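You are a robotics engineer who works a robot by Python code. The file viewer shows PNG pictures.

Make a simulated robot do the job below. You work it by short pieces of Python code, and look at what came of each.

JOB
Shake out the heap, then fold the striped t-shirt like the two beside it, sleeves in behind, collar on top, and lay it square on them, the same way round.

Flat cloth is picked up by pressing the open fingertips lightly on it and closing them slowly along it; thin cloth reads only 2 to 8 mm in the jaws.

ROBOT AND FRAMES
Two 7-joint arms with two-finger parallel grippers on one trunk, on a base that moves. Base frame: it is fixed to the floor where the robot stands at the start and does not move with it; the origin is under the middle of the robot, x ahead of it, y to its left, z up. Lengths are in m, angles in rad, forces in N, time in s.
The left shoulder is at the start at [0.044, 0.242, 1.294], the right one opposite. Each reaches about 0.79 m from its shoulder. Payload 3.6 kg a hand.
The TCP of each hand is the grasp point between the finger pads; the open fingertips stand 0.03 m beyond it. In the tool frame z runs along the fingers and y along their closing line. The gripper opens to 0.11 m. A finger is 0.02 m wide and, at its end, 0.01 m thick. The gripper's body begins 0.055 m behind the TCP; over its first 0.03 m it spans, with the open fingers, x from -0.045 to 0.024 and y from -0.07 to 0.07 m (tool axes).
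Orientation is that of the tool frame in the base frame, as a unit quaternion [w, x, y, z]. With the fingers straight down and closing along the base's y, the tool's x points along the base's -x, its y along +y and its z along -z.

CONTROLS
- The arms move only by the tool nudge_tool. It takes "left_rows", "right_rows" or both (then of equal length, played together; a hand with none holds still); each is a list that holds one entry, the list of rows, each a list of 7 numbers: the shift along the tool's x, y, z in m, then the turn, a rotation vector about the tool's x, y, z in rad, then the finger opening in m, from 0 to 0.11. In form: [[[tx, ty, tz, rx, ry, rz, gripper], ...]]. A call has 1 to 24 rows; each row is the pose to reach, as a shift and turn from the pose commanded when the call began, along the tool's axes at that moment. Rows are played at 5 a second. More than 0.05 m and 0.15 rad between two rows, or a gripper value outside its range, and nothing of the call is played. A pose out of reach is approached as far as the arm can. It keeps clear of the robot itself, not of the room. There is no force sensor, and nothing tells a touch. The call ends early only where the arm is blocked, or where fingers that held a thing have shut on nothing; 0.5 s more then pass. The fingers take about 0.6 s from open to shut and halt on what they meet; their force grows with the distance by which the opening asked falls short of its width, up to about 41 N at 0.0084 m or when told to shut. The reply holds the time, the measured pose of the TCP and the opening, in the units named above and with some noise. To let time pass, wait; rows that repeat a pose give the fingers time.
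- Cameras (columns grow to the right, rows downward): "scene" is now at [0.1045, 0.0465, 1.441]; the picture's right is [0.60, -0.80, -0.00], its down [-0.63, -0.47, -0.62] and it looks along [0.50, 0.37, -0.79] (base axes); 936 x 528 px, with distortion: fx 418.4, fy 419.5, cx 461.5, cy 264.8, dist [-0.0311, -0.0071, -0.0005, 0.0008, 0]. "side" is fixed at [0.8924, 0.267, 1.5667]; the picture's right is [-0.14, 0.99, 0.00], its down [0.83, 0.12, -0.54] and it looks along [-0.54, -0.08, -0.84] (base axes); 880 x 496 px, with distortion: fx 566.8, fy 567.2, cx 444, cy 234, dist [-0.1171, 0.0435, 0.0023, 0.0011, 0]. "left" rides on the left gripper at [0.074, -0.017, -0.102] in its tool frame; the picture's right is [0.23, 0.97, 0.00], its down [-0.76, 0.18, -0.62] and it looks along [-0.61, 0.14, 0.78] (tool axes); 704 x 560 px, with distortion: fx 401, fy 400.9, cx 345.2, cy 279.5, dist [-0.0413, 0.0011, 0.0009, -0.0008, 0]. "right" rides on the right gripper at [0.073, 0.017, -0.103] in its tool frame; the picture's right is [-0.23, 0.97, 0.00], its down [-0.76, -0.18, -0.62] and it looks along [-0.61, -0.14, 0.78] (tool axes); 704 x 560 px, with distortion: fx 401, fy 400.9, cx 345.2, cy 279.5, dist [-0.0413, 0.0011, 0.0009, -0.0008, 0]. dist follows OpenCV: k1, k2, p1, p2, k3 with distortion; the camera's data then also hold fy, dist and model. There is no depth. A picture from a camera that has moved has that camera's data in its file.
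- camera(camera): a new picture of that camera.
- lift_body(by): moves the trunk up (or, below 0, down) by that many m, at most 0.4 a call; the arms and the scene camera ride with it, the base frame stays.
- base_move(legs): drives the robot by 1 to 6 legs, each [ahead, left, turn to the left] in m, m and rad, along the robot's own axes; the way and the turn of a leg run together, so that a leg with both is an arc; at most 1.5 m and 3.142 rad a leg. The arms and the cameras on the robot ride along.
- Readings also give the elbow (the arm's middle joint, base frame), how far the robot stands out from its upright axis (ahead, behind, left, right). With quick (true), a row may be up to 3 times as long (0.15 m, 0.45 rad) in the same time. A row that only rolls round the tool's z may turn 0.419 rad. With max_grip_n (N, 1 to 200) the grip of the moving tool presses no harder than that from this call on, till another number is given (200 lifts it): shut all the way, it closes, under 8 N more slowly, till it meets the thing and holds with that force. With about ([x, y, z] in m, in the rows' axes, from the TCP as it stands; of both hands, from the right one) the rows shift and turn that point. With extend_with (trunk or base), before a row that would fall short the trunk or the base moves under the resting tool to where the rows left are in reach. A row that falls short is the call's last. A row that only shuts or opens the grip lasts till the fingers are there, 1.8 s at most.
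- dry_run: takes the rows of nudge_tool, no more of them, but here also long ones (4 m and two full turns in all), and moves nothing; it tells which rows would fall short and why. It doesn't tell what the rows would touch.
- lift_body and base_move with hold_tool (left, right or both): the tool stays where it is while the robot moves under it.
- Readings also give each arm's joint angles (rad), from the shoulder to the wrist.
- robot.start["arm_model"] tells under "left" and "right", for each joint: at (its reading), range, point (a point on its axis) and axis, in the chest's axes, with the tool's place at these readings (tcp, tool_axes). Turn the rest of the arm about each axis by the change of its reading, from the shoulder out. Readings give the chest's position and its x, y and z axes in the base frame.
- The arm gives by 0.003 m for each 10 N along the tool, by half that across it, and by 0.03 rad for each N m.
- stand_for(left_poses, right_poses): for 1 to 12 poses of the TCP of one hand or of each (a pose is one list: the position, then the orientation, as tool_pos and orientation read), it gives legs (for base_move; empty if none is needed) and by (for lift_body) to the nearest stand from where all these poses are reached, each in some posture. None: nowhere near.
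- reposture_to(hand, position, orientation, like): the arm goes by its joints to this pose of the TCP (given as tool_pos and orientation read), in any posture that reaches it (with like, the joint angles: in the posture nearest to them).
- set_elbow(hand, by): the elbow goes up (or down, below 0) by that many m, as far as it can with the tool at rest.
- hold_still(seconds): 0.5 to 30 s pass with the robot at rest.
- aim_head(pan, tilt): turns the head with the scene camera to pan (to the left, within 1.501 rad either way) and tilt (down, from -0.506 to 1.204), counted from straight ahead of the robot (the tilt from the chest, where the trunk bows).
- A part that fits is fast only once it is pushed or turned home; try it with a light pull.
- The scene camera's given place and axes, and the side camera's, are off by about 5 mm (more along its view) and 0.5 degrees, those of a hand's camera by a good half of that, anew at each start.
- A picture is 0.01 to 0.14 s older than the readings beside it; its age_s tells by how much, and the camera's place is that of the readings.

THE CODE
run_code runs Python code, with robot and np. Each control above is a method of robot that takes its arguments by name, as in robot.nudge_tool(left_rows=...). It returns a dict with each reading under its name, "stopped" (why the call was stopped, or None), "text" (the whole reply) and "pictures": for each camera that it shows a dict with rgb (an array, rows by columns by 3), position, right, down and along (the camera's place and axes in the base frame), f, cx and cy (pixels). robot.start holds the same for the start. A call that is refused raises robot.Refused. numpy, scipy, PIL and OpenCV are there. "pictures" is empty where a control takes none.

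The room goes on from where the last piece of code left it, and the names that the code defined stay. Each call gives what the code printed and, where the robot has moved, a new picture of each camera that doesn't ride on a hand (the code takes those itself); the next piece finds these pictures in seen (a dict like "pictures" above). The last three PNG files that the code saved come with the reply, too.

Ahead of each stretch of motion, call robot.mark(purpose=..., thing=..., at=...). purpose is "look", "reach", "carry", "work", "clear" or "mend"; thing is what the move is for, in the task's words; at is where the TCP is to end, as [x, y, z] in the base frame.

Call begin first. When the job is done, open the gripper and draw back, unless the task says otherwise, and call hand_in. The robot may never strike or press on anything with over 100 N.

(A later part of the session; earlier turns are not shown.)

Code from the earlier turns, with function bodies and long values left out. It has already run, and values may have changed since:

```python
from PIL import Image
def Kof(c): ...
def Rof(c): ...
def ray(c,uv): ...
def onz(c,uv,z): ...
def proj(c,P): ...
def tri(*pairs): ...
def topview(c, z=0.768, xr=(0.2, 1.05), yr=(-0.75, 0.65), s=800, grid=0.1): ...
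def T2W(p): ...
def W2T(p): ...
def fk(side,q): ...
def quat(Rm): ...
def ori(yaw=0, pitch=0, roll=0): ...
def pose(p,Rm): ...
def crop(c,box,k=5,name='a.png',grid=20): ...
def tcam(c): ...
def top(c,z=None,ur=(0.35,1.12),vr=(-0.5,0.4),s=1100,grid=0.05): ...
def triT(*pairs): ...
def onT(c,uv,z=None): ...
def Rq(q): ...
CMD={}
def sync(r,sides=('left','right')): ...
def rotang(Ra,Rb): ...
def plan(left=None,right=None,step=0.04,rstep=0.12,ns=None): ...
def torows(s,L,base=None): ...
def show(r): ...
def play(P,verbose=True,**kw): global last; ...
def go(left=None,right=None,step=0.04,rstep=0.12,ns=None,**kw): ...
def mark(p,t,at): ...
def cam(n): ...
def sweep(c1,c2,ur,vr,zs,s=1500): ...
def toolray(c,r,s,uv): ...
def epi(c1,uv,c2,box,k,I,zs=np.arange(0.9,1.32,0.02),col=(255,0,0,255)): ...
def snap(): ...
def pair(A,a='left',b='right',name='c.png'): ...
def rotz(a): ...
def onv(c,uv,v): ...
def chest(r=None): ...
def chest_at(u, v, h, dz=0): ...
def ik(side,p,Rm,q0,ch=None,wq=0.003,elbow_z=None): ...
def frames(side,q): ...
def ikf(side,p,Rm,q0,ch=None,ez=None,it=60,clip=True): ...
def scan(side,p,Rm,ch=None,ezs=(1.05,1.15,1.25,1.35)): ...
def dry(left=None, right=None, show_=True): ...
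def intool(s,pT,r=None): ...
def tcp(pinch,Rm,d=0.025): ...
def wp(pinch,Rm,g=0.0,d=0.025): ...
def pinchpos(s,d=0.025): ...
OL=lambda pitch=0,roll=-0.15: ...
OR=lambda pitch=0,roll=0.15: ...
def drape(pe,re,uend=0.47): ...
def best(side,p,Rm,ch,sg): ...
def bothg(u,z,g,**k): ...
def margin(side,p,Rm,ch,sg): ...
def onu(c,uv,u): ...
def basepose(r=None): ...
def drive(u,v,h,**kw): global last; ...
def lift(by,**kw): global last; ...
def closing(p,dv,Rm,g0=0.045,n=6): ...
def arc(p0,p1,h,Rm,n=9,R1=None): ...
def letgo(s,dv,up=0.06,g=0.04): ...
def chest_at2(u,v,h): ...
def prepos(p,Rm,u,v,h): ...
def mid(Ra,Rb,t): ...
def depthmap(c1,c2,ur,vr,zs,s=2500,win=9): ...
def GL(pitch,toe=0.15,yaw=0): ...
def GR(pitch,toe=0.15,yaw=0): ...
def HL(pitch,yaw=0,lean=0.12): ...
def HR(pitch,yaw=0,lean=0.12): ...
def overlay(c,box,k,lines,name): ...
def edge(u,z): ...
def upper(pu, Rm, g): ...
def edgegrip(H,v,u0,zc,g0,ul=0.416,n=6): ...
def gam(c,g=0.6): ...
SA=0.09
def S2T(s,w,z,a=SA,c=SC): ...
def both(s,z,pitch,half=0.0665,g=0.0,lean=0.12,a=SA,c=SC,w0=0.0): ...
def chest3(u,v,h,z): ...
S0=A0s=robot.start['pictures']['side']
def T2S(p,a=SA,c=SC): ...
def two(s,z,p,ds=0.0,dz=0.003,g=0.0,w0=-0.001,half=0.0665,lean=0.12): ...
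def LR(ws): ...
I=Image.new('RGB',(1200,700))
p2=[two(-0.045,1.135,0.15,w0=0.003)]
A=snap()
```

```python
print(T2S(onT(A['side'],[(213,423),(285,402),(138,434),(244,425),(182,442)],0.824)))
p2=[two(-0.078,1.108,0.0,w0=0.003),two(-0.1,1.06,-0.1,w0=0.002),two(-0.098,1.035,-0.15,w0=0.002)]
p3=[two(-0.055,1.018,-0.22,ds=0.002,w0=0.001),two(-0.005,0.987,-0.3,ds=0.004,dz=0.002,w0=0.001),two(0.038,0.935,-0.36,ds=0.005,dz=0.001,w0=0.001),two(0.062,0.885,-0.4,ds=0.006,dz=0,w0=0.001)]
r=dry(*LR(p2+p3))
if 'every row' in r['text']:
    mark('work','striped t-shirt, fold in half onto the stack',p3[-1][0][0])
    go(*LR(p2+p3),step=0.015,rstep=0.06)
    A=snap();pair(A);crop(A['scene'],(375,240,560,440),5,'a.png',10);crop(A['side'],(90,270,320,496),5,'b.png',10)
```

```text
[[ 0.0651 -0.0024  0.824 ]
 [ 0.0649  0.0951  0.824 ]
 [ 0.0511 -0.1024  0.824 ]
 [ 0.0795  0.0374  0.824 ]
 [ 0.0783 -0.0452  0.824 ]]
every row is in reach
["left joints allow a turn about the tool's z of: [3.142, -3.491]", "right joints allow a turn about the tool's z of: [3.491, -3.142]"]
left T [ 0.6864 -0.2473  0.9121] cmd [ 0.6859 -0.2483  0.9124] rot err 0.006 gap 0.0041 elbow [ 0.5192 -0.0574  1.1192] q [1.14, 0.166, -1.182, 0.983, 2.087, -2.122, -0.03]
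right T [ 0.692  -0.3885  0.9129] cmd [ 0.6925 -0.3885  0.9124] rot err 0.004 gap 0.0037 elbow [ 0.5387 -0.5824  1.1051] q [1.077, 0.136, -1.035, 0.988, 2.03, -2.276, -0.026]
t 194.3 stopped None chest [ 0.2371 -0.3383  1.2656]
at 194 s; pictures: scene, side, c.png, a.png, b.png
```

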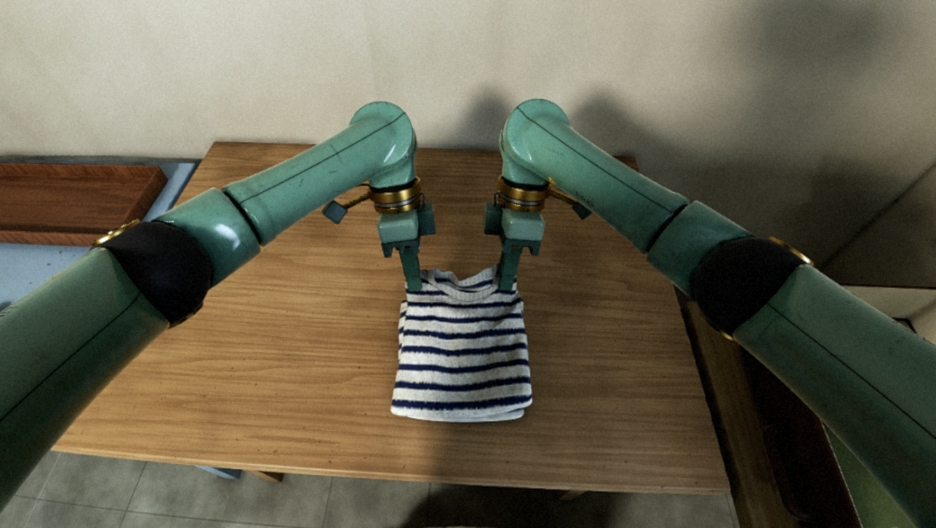

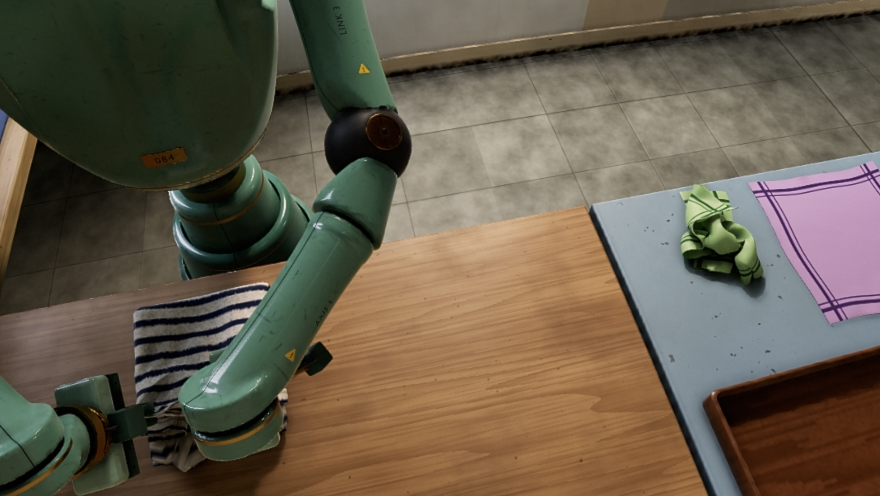

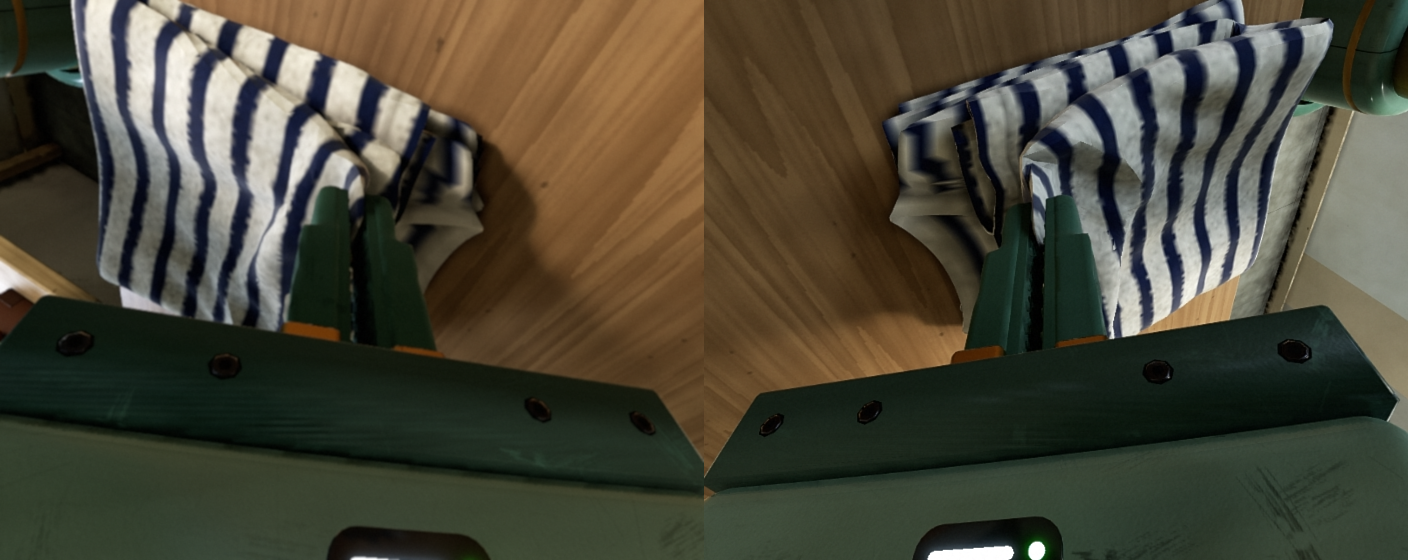

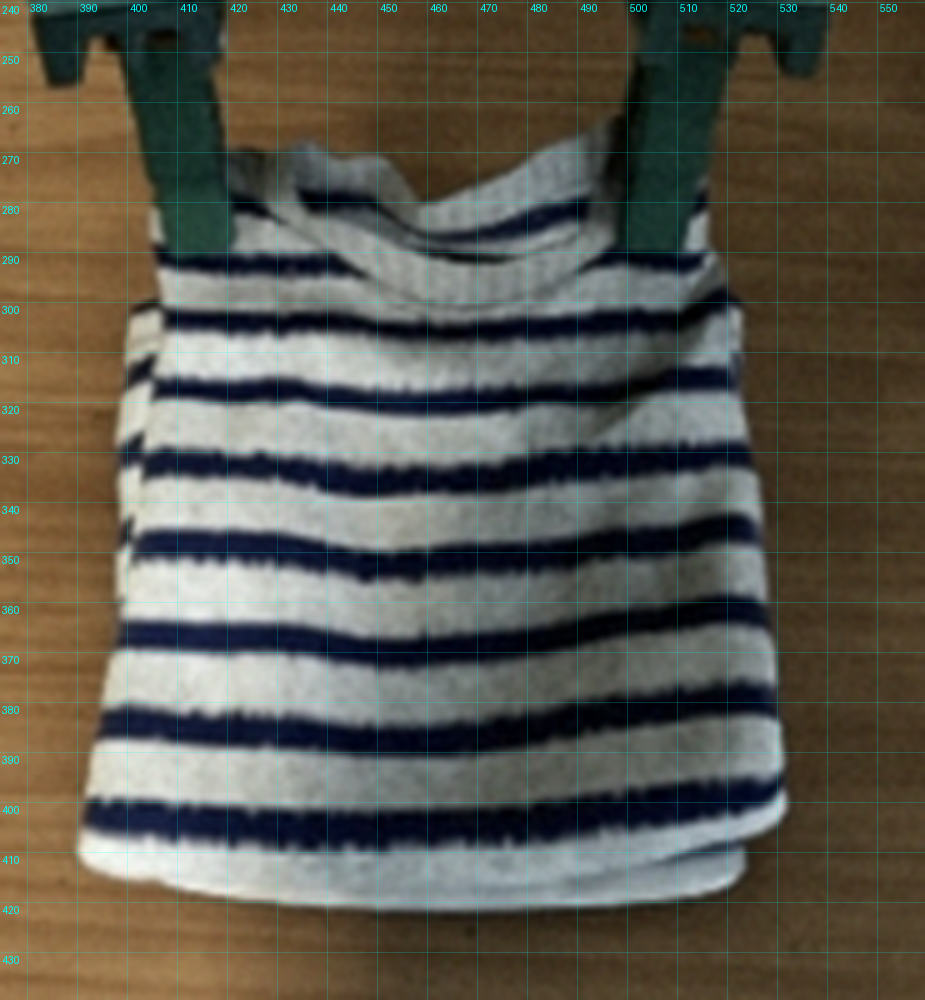

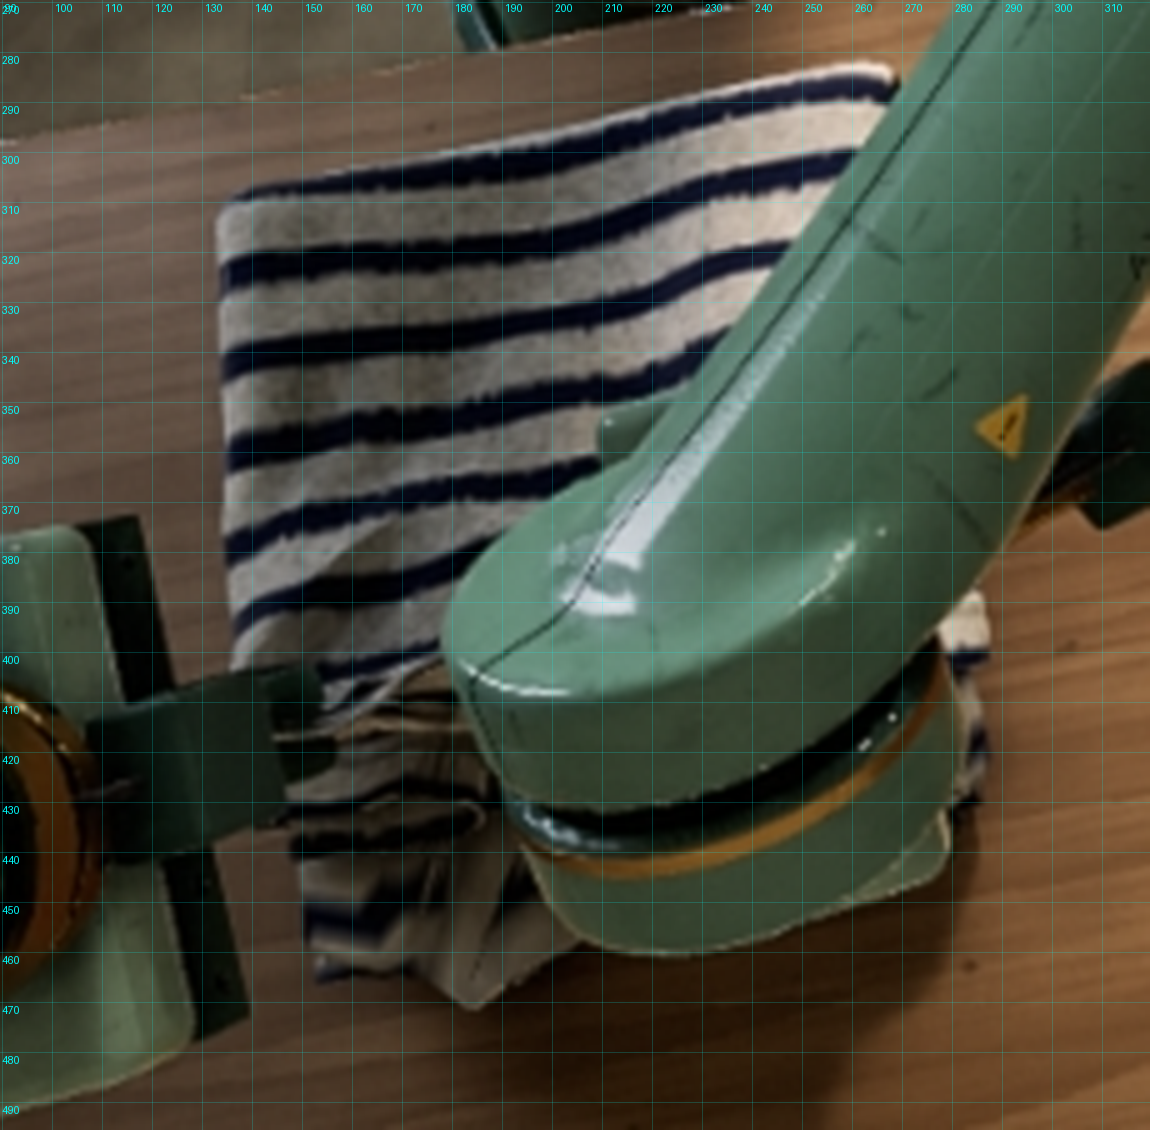

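```python
for k,(a,b) in {'foldL':((268.5,287),(390.5,405)),'foldR':((133.5,314),(531.5,398))}.items():
    p,e=triT((A['side'],a),(A['scene'],b));print(k,T2S(p),e)
print('tips',T2S(np.array([CMD[s][0]+0.03*W2T(CMD[s][1][:,2]) for s in CMD])))
crop(gam(A['left'],0.8),(60,0,500,340),3,'a.png',20);crop(gam(A['right'],0.8),(170,0,640,350),3,'b.png',20)
p,e=triT((A['left'],(429,107)),(A['scene'],(400.5,301)));print('hemL',T2S(p),e)
p,e=triT((A['right'],(265,99)),(A['scene'],(522.5,302)));print('hemR',T2S(p),e)
p,e=triT((A['right'],(626,22)),(A['side'],(133.5,314)));print('foldR',T2S(p),e)
p,e=triT((A['right'],(552,268)),(A['side'],(268.5,287)));print('foldL',T2S(p),e)
p,e=triT((A['right'],(186,220)),(S0,(184,471.5)));print('stack neckR',T2S(p),e)
p,e=triT((A['left'],(483,229)),(S0,(258.5,449.5)));print('stack neckL',T2S(p),e)
```

```text
foldL [[-0.1065  0.1051  0.8382]] [0.0025 0.0025]
foldR [[-0.1101 -0.0844  0.8574]] [0.0031 0.0031]
tips [[ 0.065   0.0675  0.885 ]
 [ 0.059  -0.0655  0.885 ]]
hemL [[0.0694 0.1004 0.8197]] [0.0042 0.0042]
hemR [[ 0.0601 -0.0945  0.8157]] [0.001 0.001]
foldR [[-0.1045 -0.0839  0.8628]] [0.0019 0.0019]
foldL [[-0.1079  0.102   0.8384]] [0.0021 0.0021]
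stack neckR [[ 0.1164 -0.0516  0.8129]] [0.0035 0.0035]
stack neckL [[0.1174 0.0525 0.8231]] [0.0019 0.0019]
at 194 s; pictures: a.png, b.png
```

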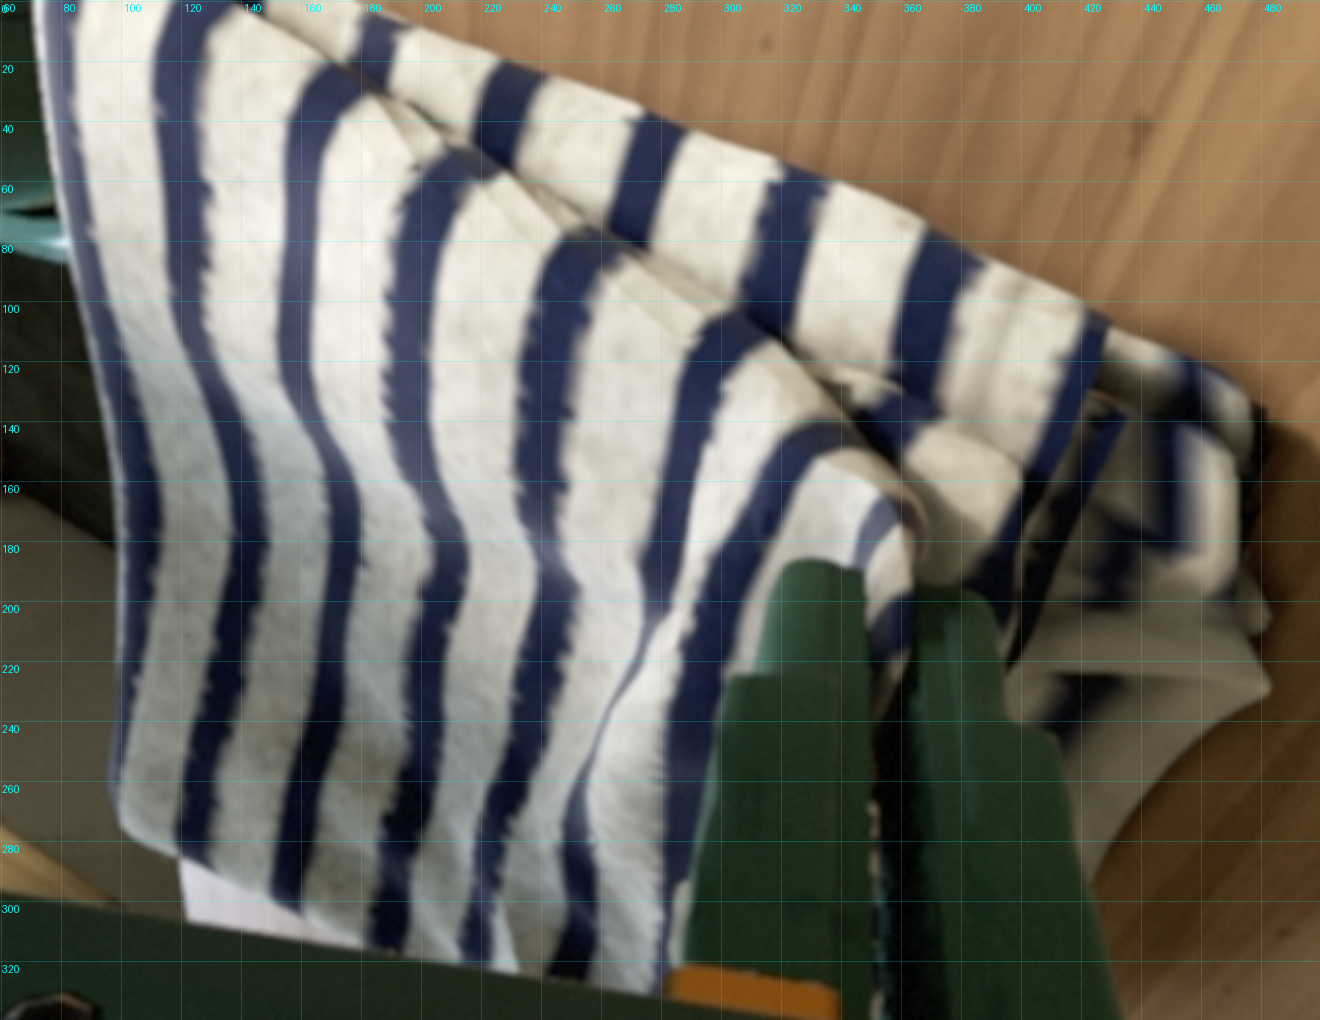

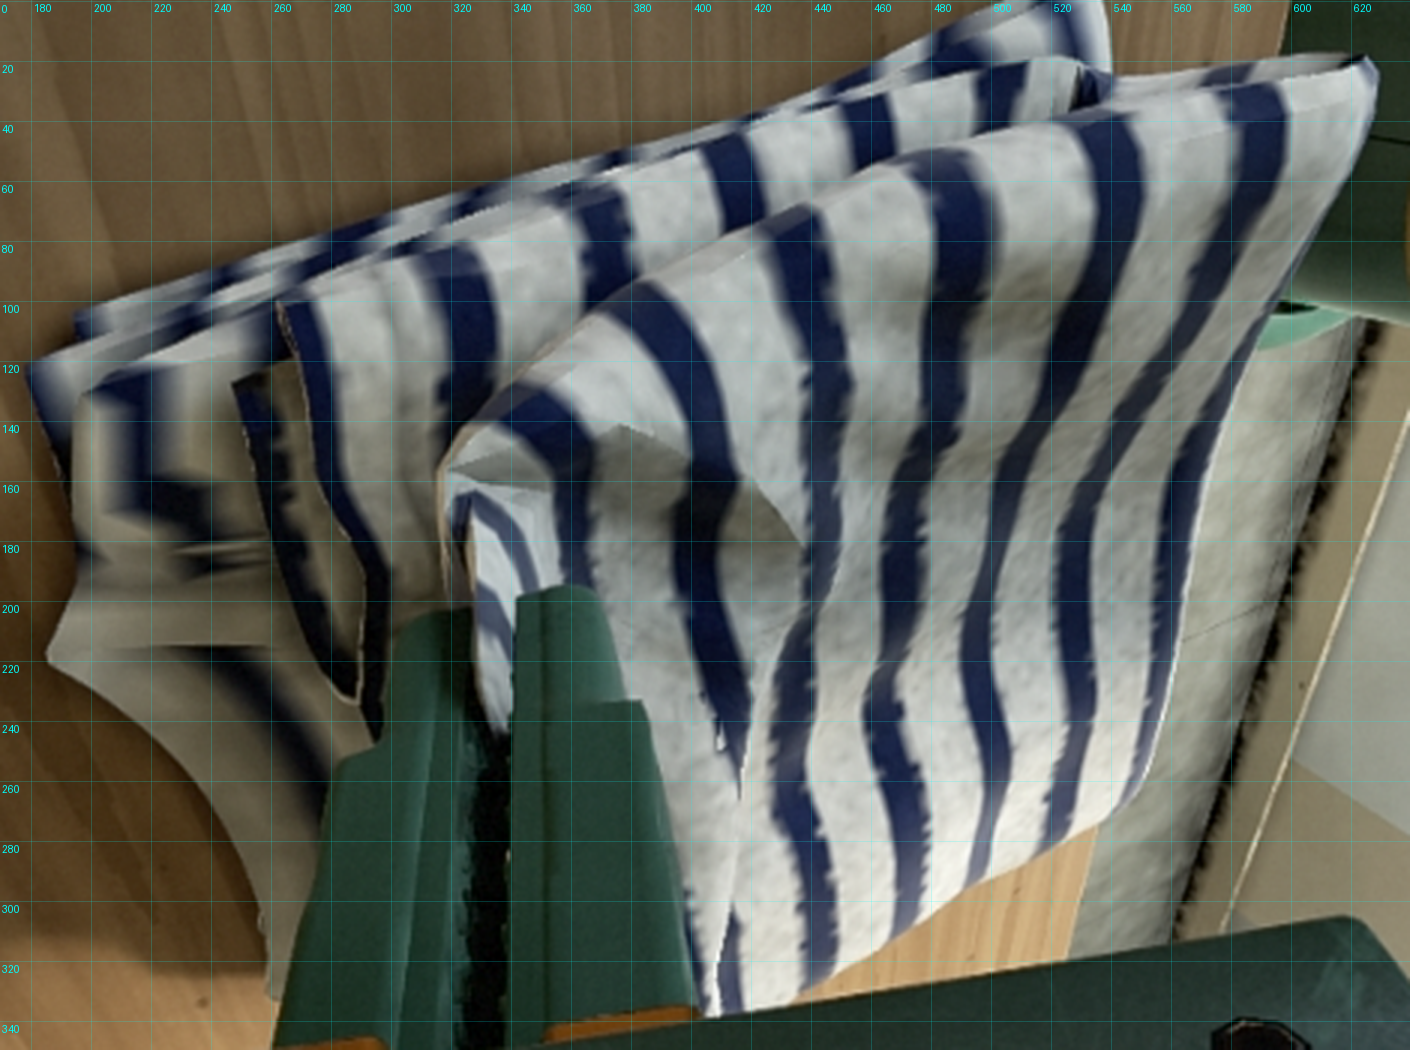

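```python
def near(pu,Rm,g):
    y=W2T(Rm[:,1]);y=y if y[0]>0 else -y
    return (np.array(pu,float)-0.03*W2T(Rm[:,2])+y*g/2,Rm,g)
def twon(s,z,p,g,ds=0.006,w0=0.0,half=0.0665):
    return near(S2T(s+ds/2,w0+half,z),HL(p,SA),g),near(S2T(s-ds/2,w0-half,z),HR(p,SA),g)
p4=[two(0.067,0.866,-0.43,ds=0.006,dz=0,w0=0.0),two(0.068,0.852,-0.44,ds=0.006,dz=0,w0=0.0)]
p5=[twon(0.067,0.853,-0.4,0.02),twon(0.068,0.854,-0.3,0.05)]
p6=[twon(0.10,0.85,-0.15,0.05),twon(0.135,0.85,0.0,0.05),twon(0.15,0.93,0.1,0.05)]
r=dry(*LR(p4+p5+p6))
if 'every row' in r['text']:
    go(*LR(p4+p5),step=0.012,rstep=0.06,ns=[2,2,2,3])
    A=snap();pair(A);crop(A['scene'],(375,240,560,440),5,'a.png',10)
```

```text
every row is in reach
["left joints allow a turn about the tool's z of: [2.618, -3.316]", "right joints allow a turn about the tool's z of: [3.316, -2.618]"]
left T [ 0.7135 -0.2456  0.8749] cmd [ 0.713  -0.2469  0.8751] rot err 0.007 gap 0.0503 elbow [ 0.5181 -0.0806  1.1129] q [1.119, 0.091, -1.161, 0.796, 1.866, -1.934, -0.265]
right T [ 0.719  -0.3872  0.8752] cmd [ 0.7196 -0.387   0.8751] rot err 0.004 gap 0.0496 elbow [ 0.5364 -0.5602  1.1029] q [1.068, 0.063, -1.012, 0.796, 1.766, -2.054, -0.302]
t 196.6 stopped None chest [ 0.2372 -0.3387  1.2655]
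at 197 s; pictures: scene, side, c.png, a.png
```

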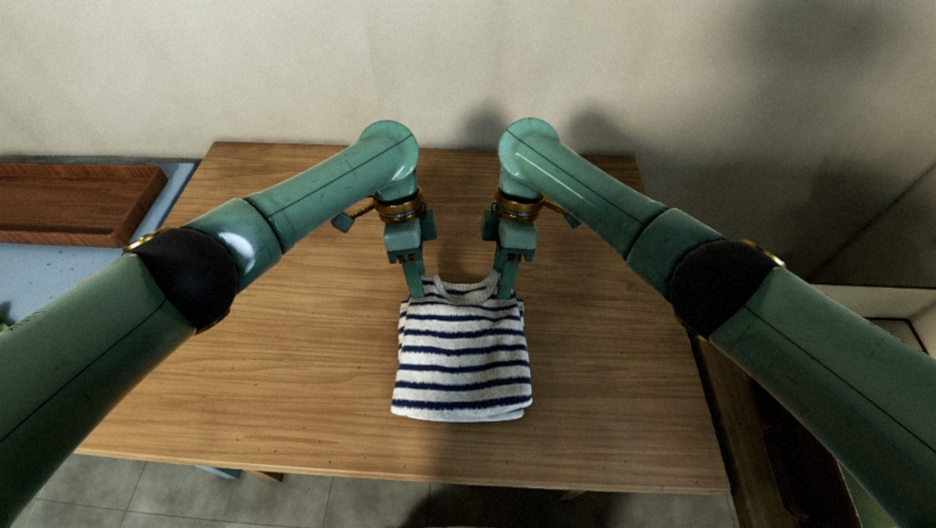

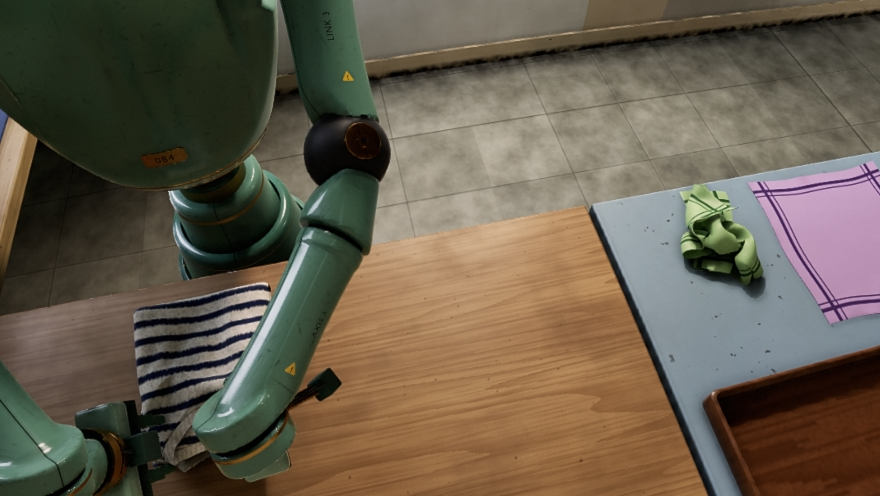

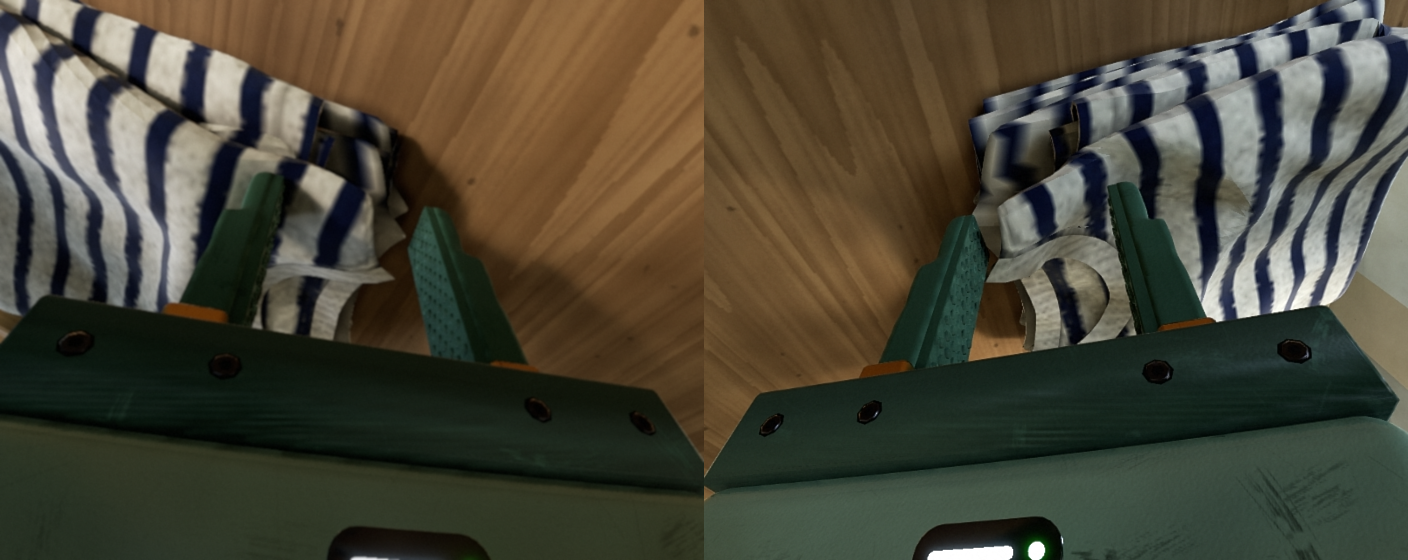

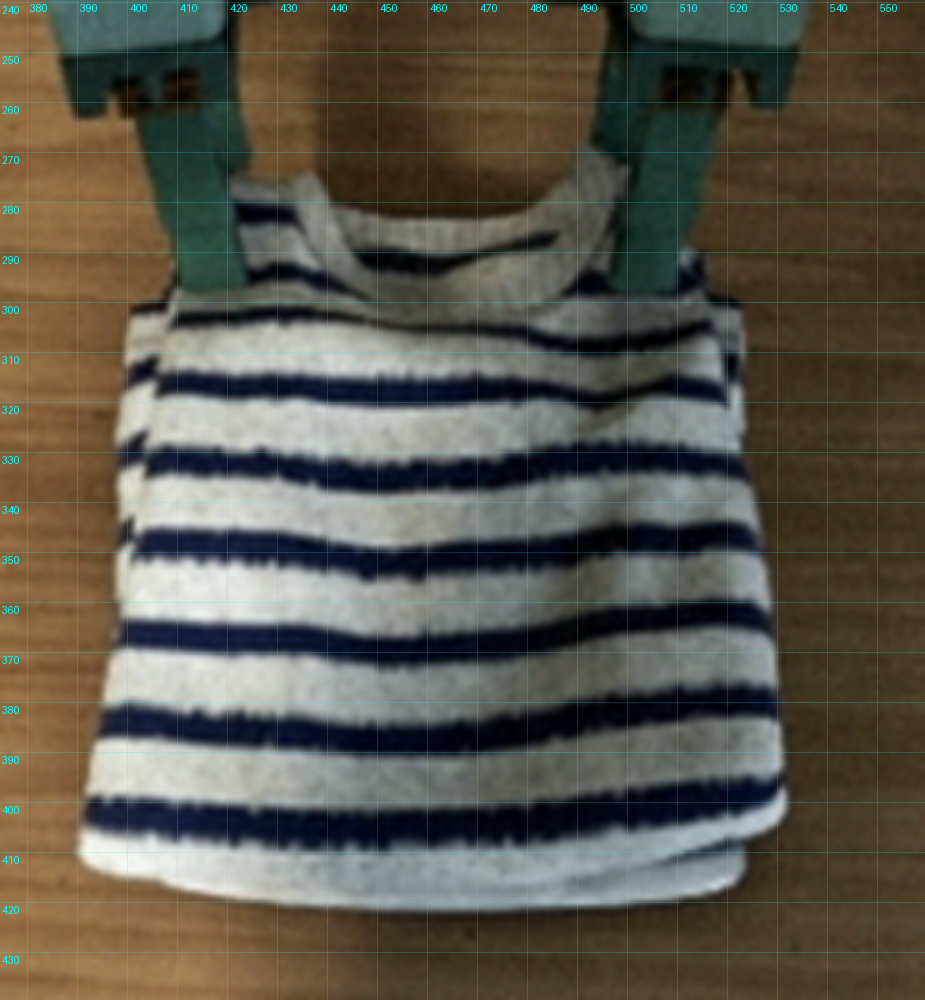

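```python
crop(gam(A['left'],0.8),(200,90,480,350),4,'a.png',20);crop(gam(A['right'],0.8),(220,80,500,360),4,'b.png',20)
p,e=triT((A['left'],(394,278)),(A['scene'],(436.5,274)));print('neckL',T2S(p),e)
p,e=triT((A['right'],(283,281)),(A['scene'],(494,269)));print('neckR',T2S(p),e)
crop(A['side'],(120,380,230,490),8,'c.png',10)
```

```text
neckL [[0.1176 0.0413 0.8291]] [0.0063 0.0063]
neckR [[ 0.1155 -0.0493  0.8401]] [0.0053 0.0053]
at 197 s; pictures: a.png, b.png, c.png
```

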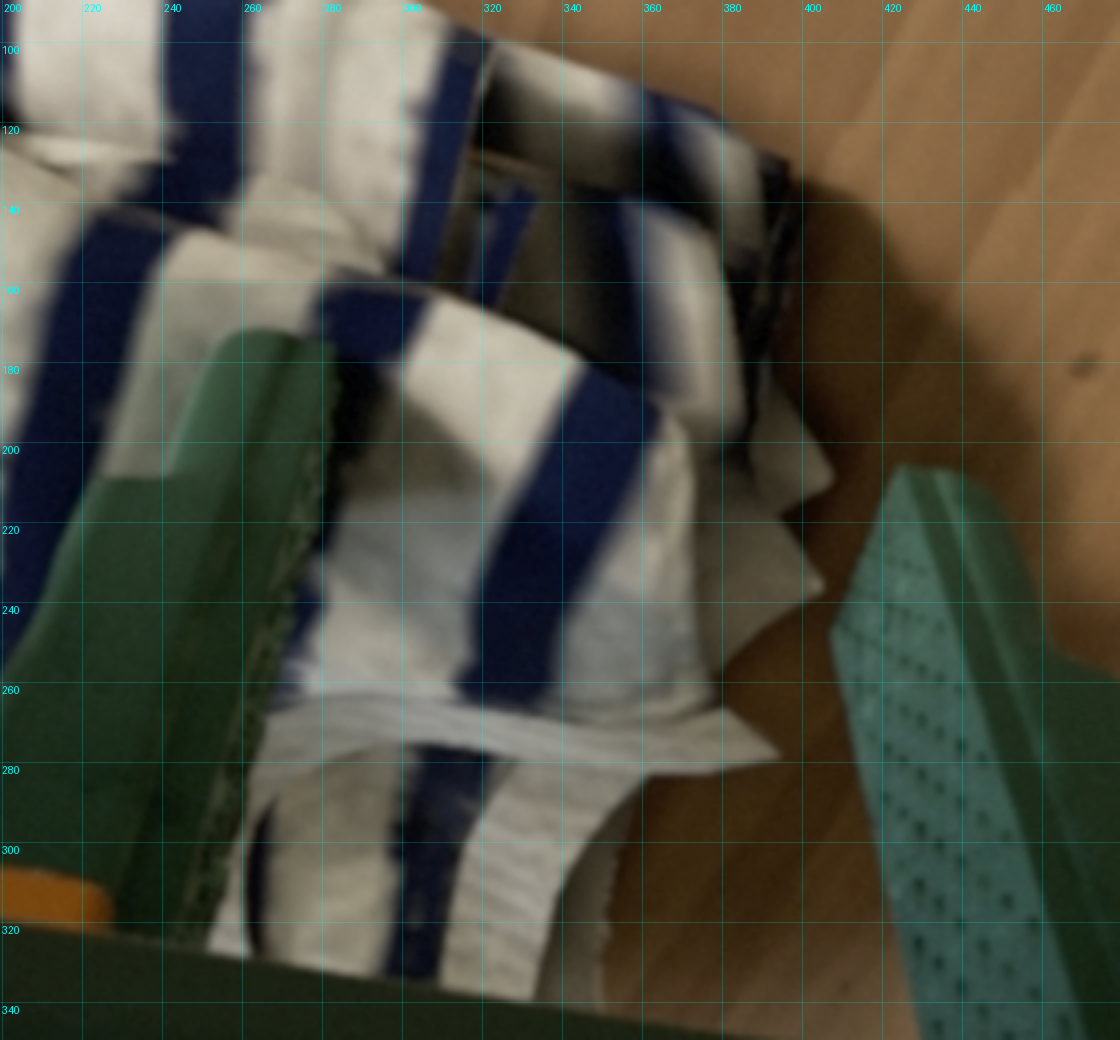

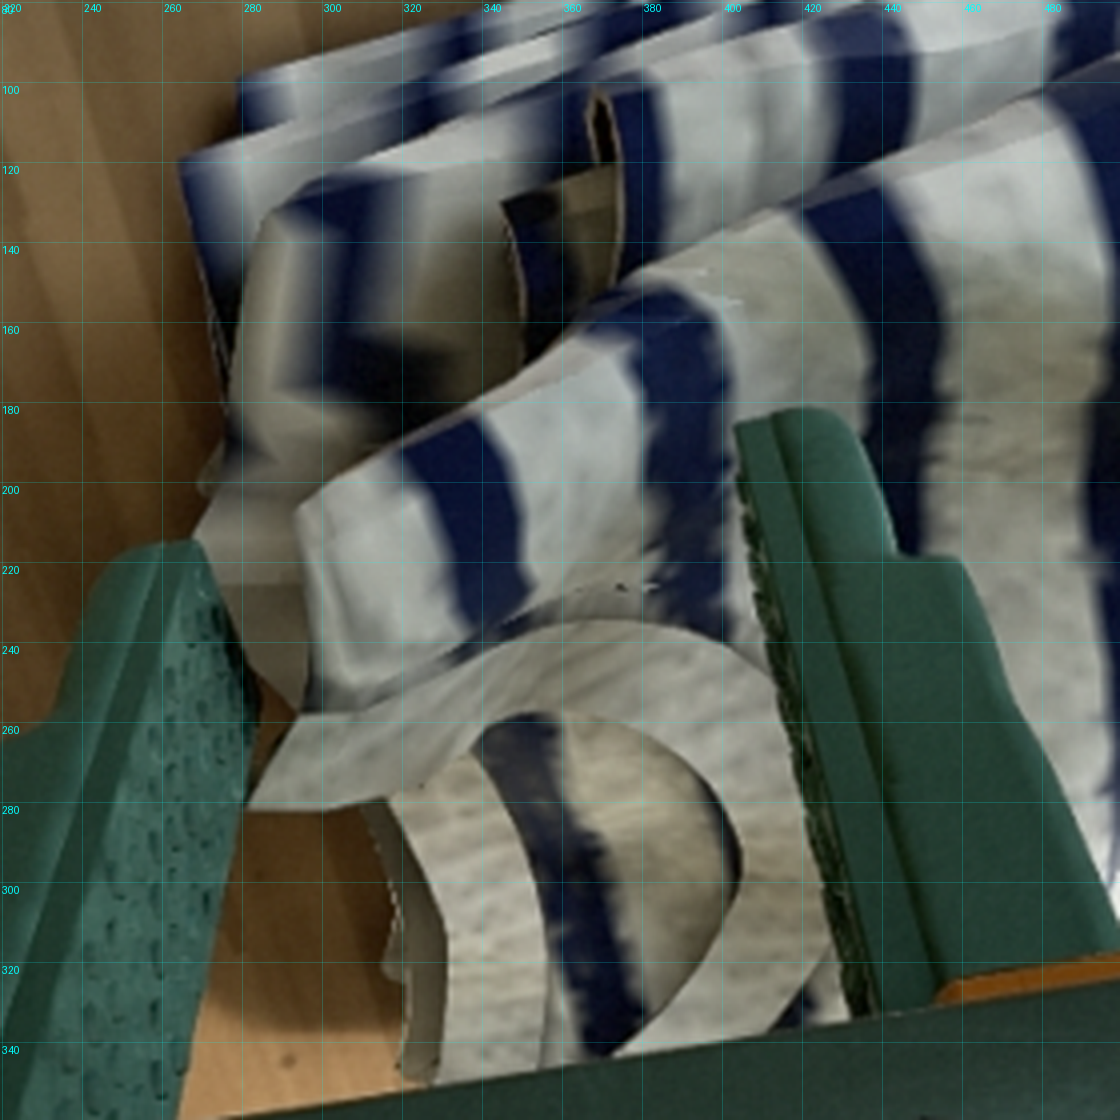

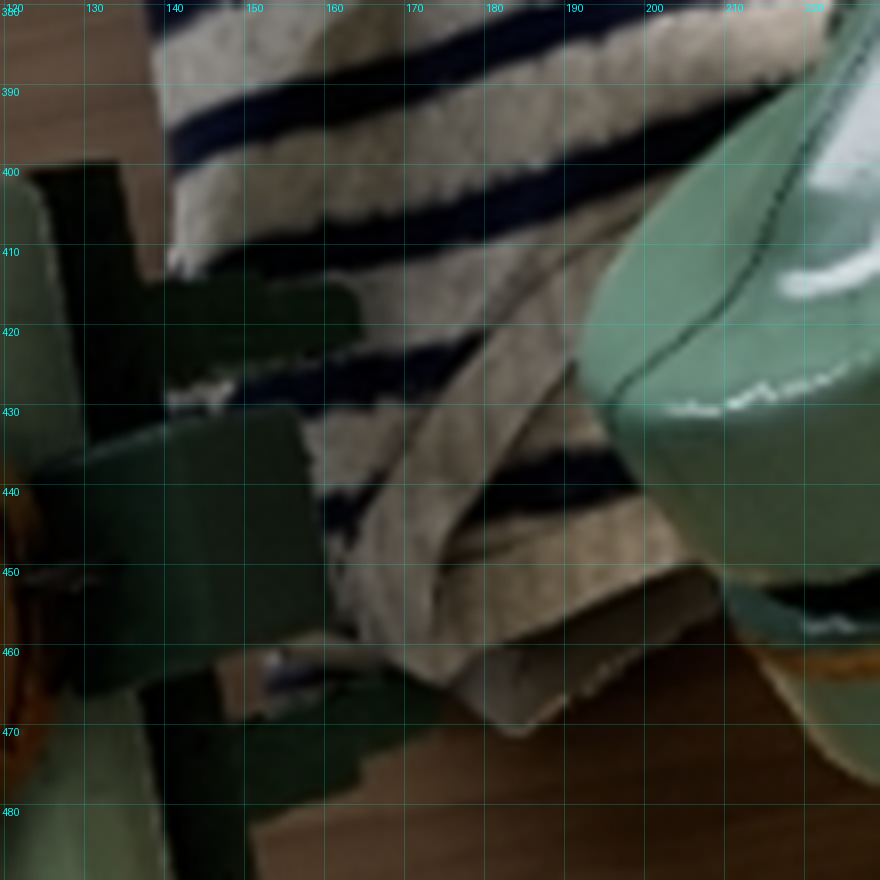

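```python
p6=[twon(0.077,0.876,-0.22,0.06),twon(0.07,0.925,-0.12,0.07,half=0.085),two(-0.05,0.98,0.0,dz=0,g=0.08,half=0.2,w0=0)]
r=dry(*LR(p6))
if 'every row' in r['text']:
    mark('clear','striped t-shirt',p6[-1][0][0])
    go(*LR(p6),step=0.03,ns=[2,2,0])
    A=snap();pair(A);crop(A['scene'],(375,250,560,440),5,'a.png',10);crop(A['side'],(110,265,310,490),5,'b.png',10)
```

```text
every row is in reach
["left joints allow a turn about the tool's z of: [3.665, -2.793]", "right joints allow a turn about the tool's z of: [2.793, -3.665]"]
left T [ 0.549  -0.1273  1.0098] cmd [ 0.5479 -0.1277  1.0098] rot err 0.001 gap 0.0789 elbow [0.4099 0.1486 1.1621] q [1.075, 0.939, -1.15, 2.262, 1.953, -1.972, 0.347]
right T [ 0.5844 -0.5334  1.0101] cmd [ 0.5845 -0.5333  1.0098] rot err 0.002 gap 0.0785 elbow [ 0.4459 -0.8016  1.133 ] q [0.902, 0.906, -0.918, 2.204, 2.021, -2.147, 0.246]
t 199.4 stopped None chest [ 0.2376 -0.3385  1.2664]
at 199 s; pictures: scene, side, c.png, a.png, b.png
```

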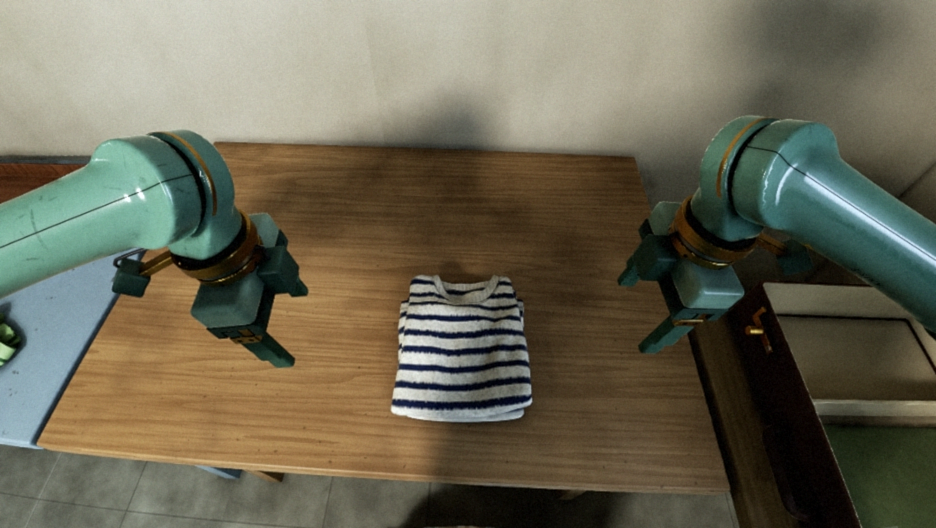

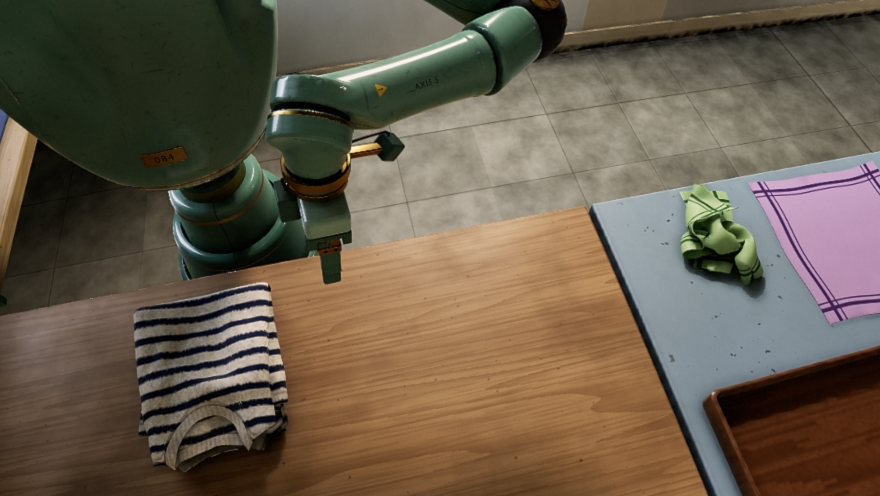

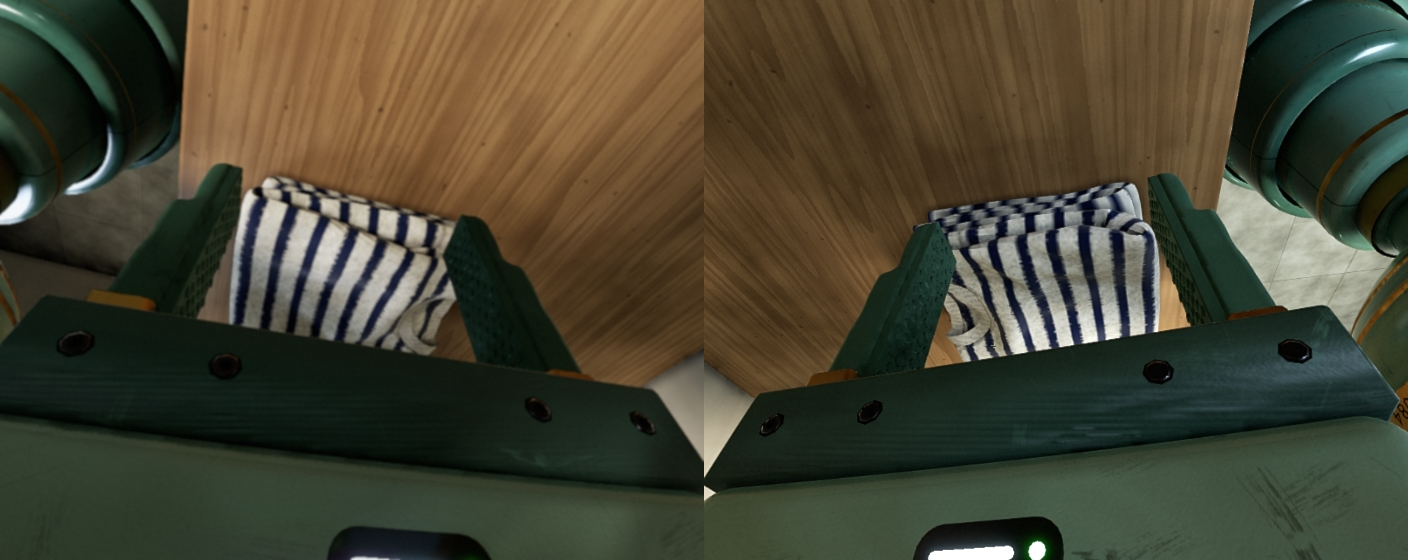

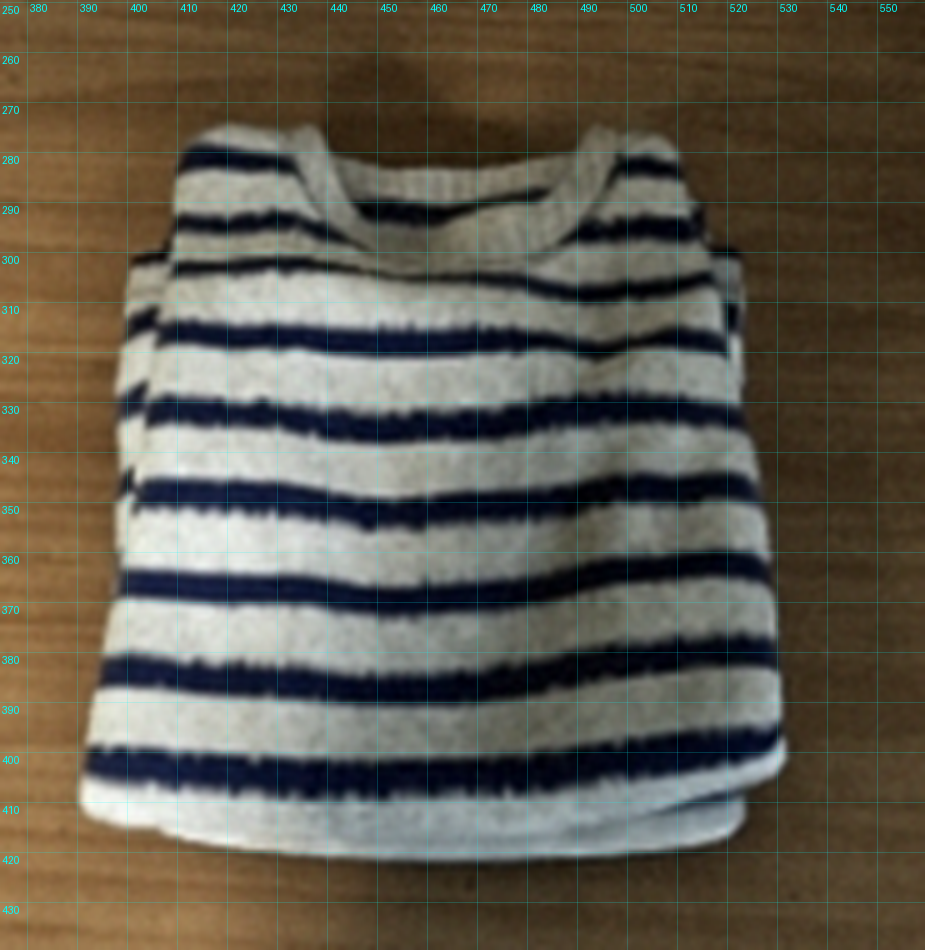

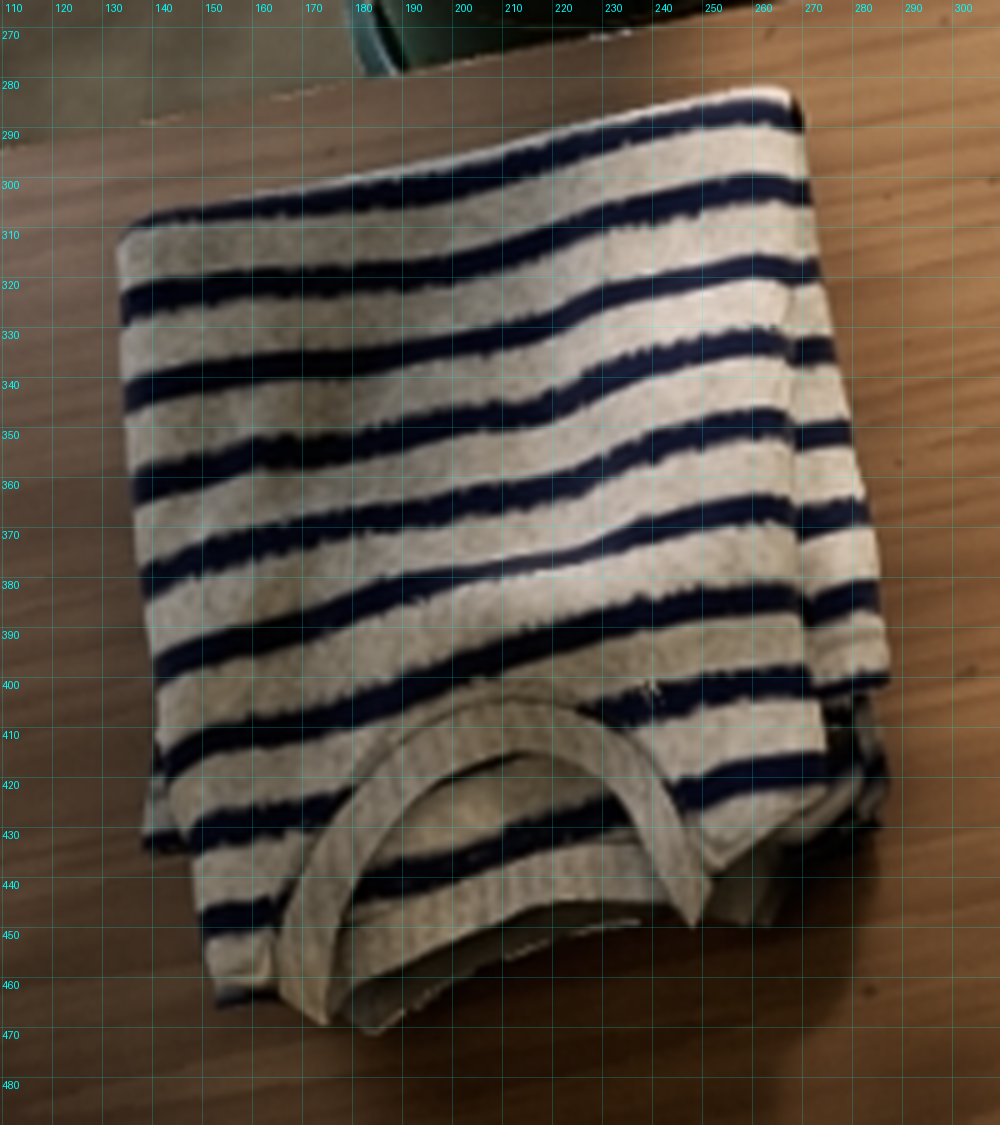

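```python
C=snap()
P={'neckL':((248.5,450),(436,274.5)),'neckR':((174.5,469.5),(494,274.5)),'shL':((274.5,422),(411.5,278)),'shR':((152,461),(509.5,279)),'foldL':((269,287),(390.5,406)),'foldR':((133.5,314),(531,398)),'hemL':((287,401),(400.5,301)),'hemR':((138,434),(522.5,301)),'collarfront':((214,415),(462,293.5))}
Q={}
for k,(a,b) in P.items():
    p,e=triT((C['side'],a),(C['scene'],b));Q[k]=T2S(p)[0];print(k,np.round(Q[k],3),e)
far=(Q['neckL']+Q['neckR'])/2;nr=(Q['foldL']+Q['foldR'])/2;hm=(Q['hemL']+Q['hemR'])/2
print('length',far[0]-nr[0],'axis angle deg',np.degrees(np.arctan2(far[1]-nr[1],far[0]-nr[0])),'centre',(far+nr)/2)
print('stack: length',0.111+0.0995,'axis',np.degrees(np.arctan2(0.001+0.005,0.21)),'centre',((0.111-0.0995)/2,-0.002))
crop(gam(C['left'],0.85),(215,160,475,370),5,'a.png',0);crop(gam(C['right'],0.85),(210,165,475,375),5,'b.png',0)
d=np.abs(C['side']['rgb'].astype(int)-S0['rgb'].astype(int)).mean(2);Image.fromarray(np.clip(d*3,0,255).astype(np.uint8)).save('c.png')
```

```text
neckL [0.113 0.042 0.827] [0.0032 0.0032]
neckR [ 0.111 -0.055  0.825] [0.0026 0.0026]
shL [0.094 0.083 0.846] [0.0013 0.0013]
shR [ 0.095 -0.078  0.834] [0.0028 0.0028]
foldL [-0.107  0.105  0.837] [0.0024 0.0024]
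foldR [-0.11  -0.084  0.858] [0.0033 0.0033]
hemL [0.064 0.101 0.826] [0.0024 0.0024]
hemR [ 0.054 -0.096  0.832] [0.0031 0.0031]
collarfront [0.062 0.005 0.844] [0.0013 0.0013]
length 0.22037237841535745 axis angle deg -4.369162546130276 centre [0.0018 0.0024 0.8369]
stack: length 0.21050000000000002 axis 1.6365770416167182 centre (0.005749999999999998, -0.002)
at 199 s; pictures: a.png, b.png, c.png
```

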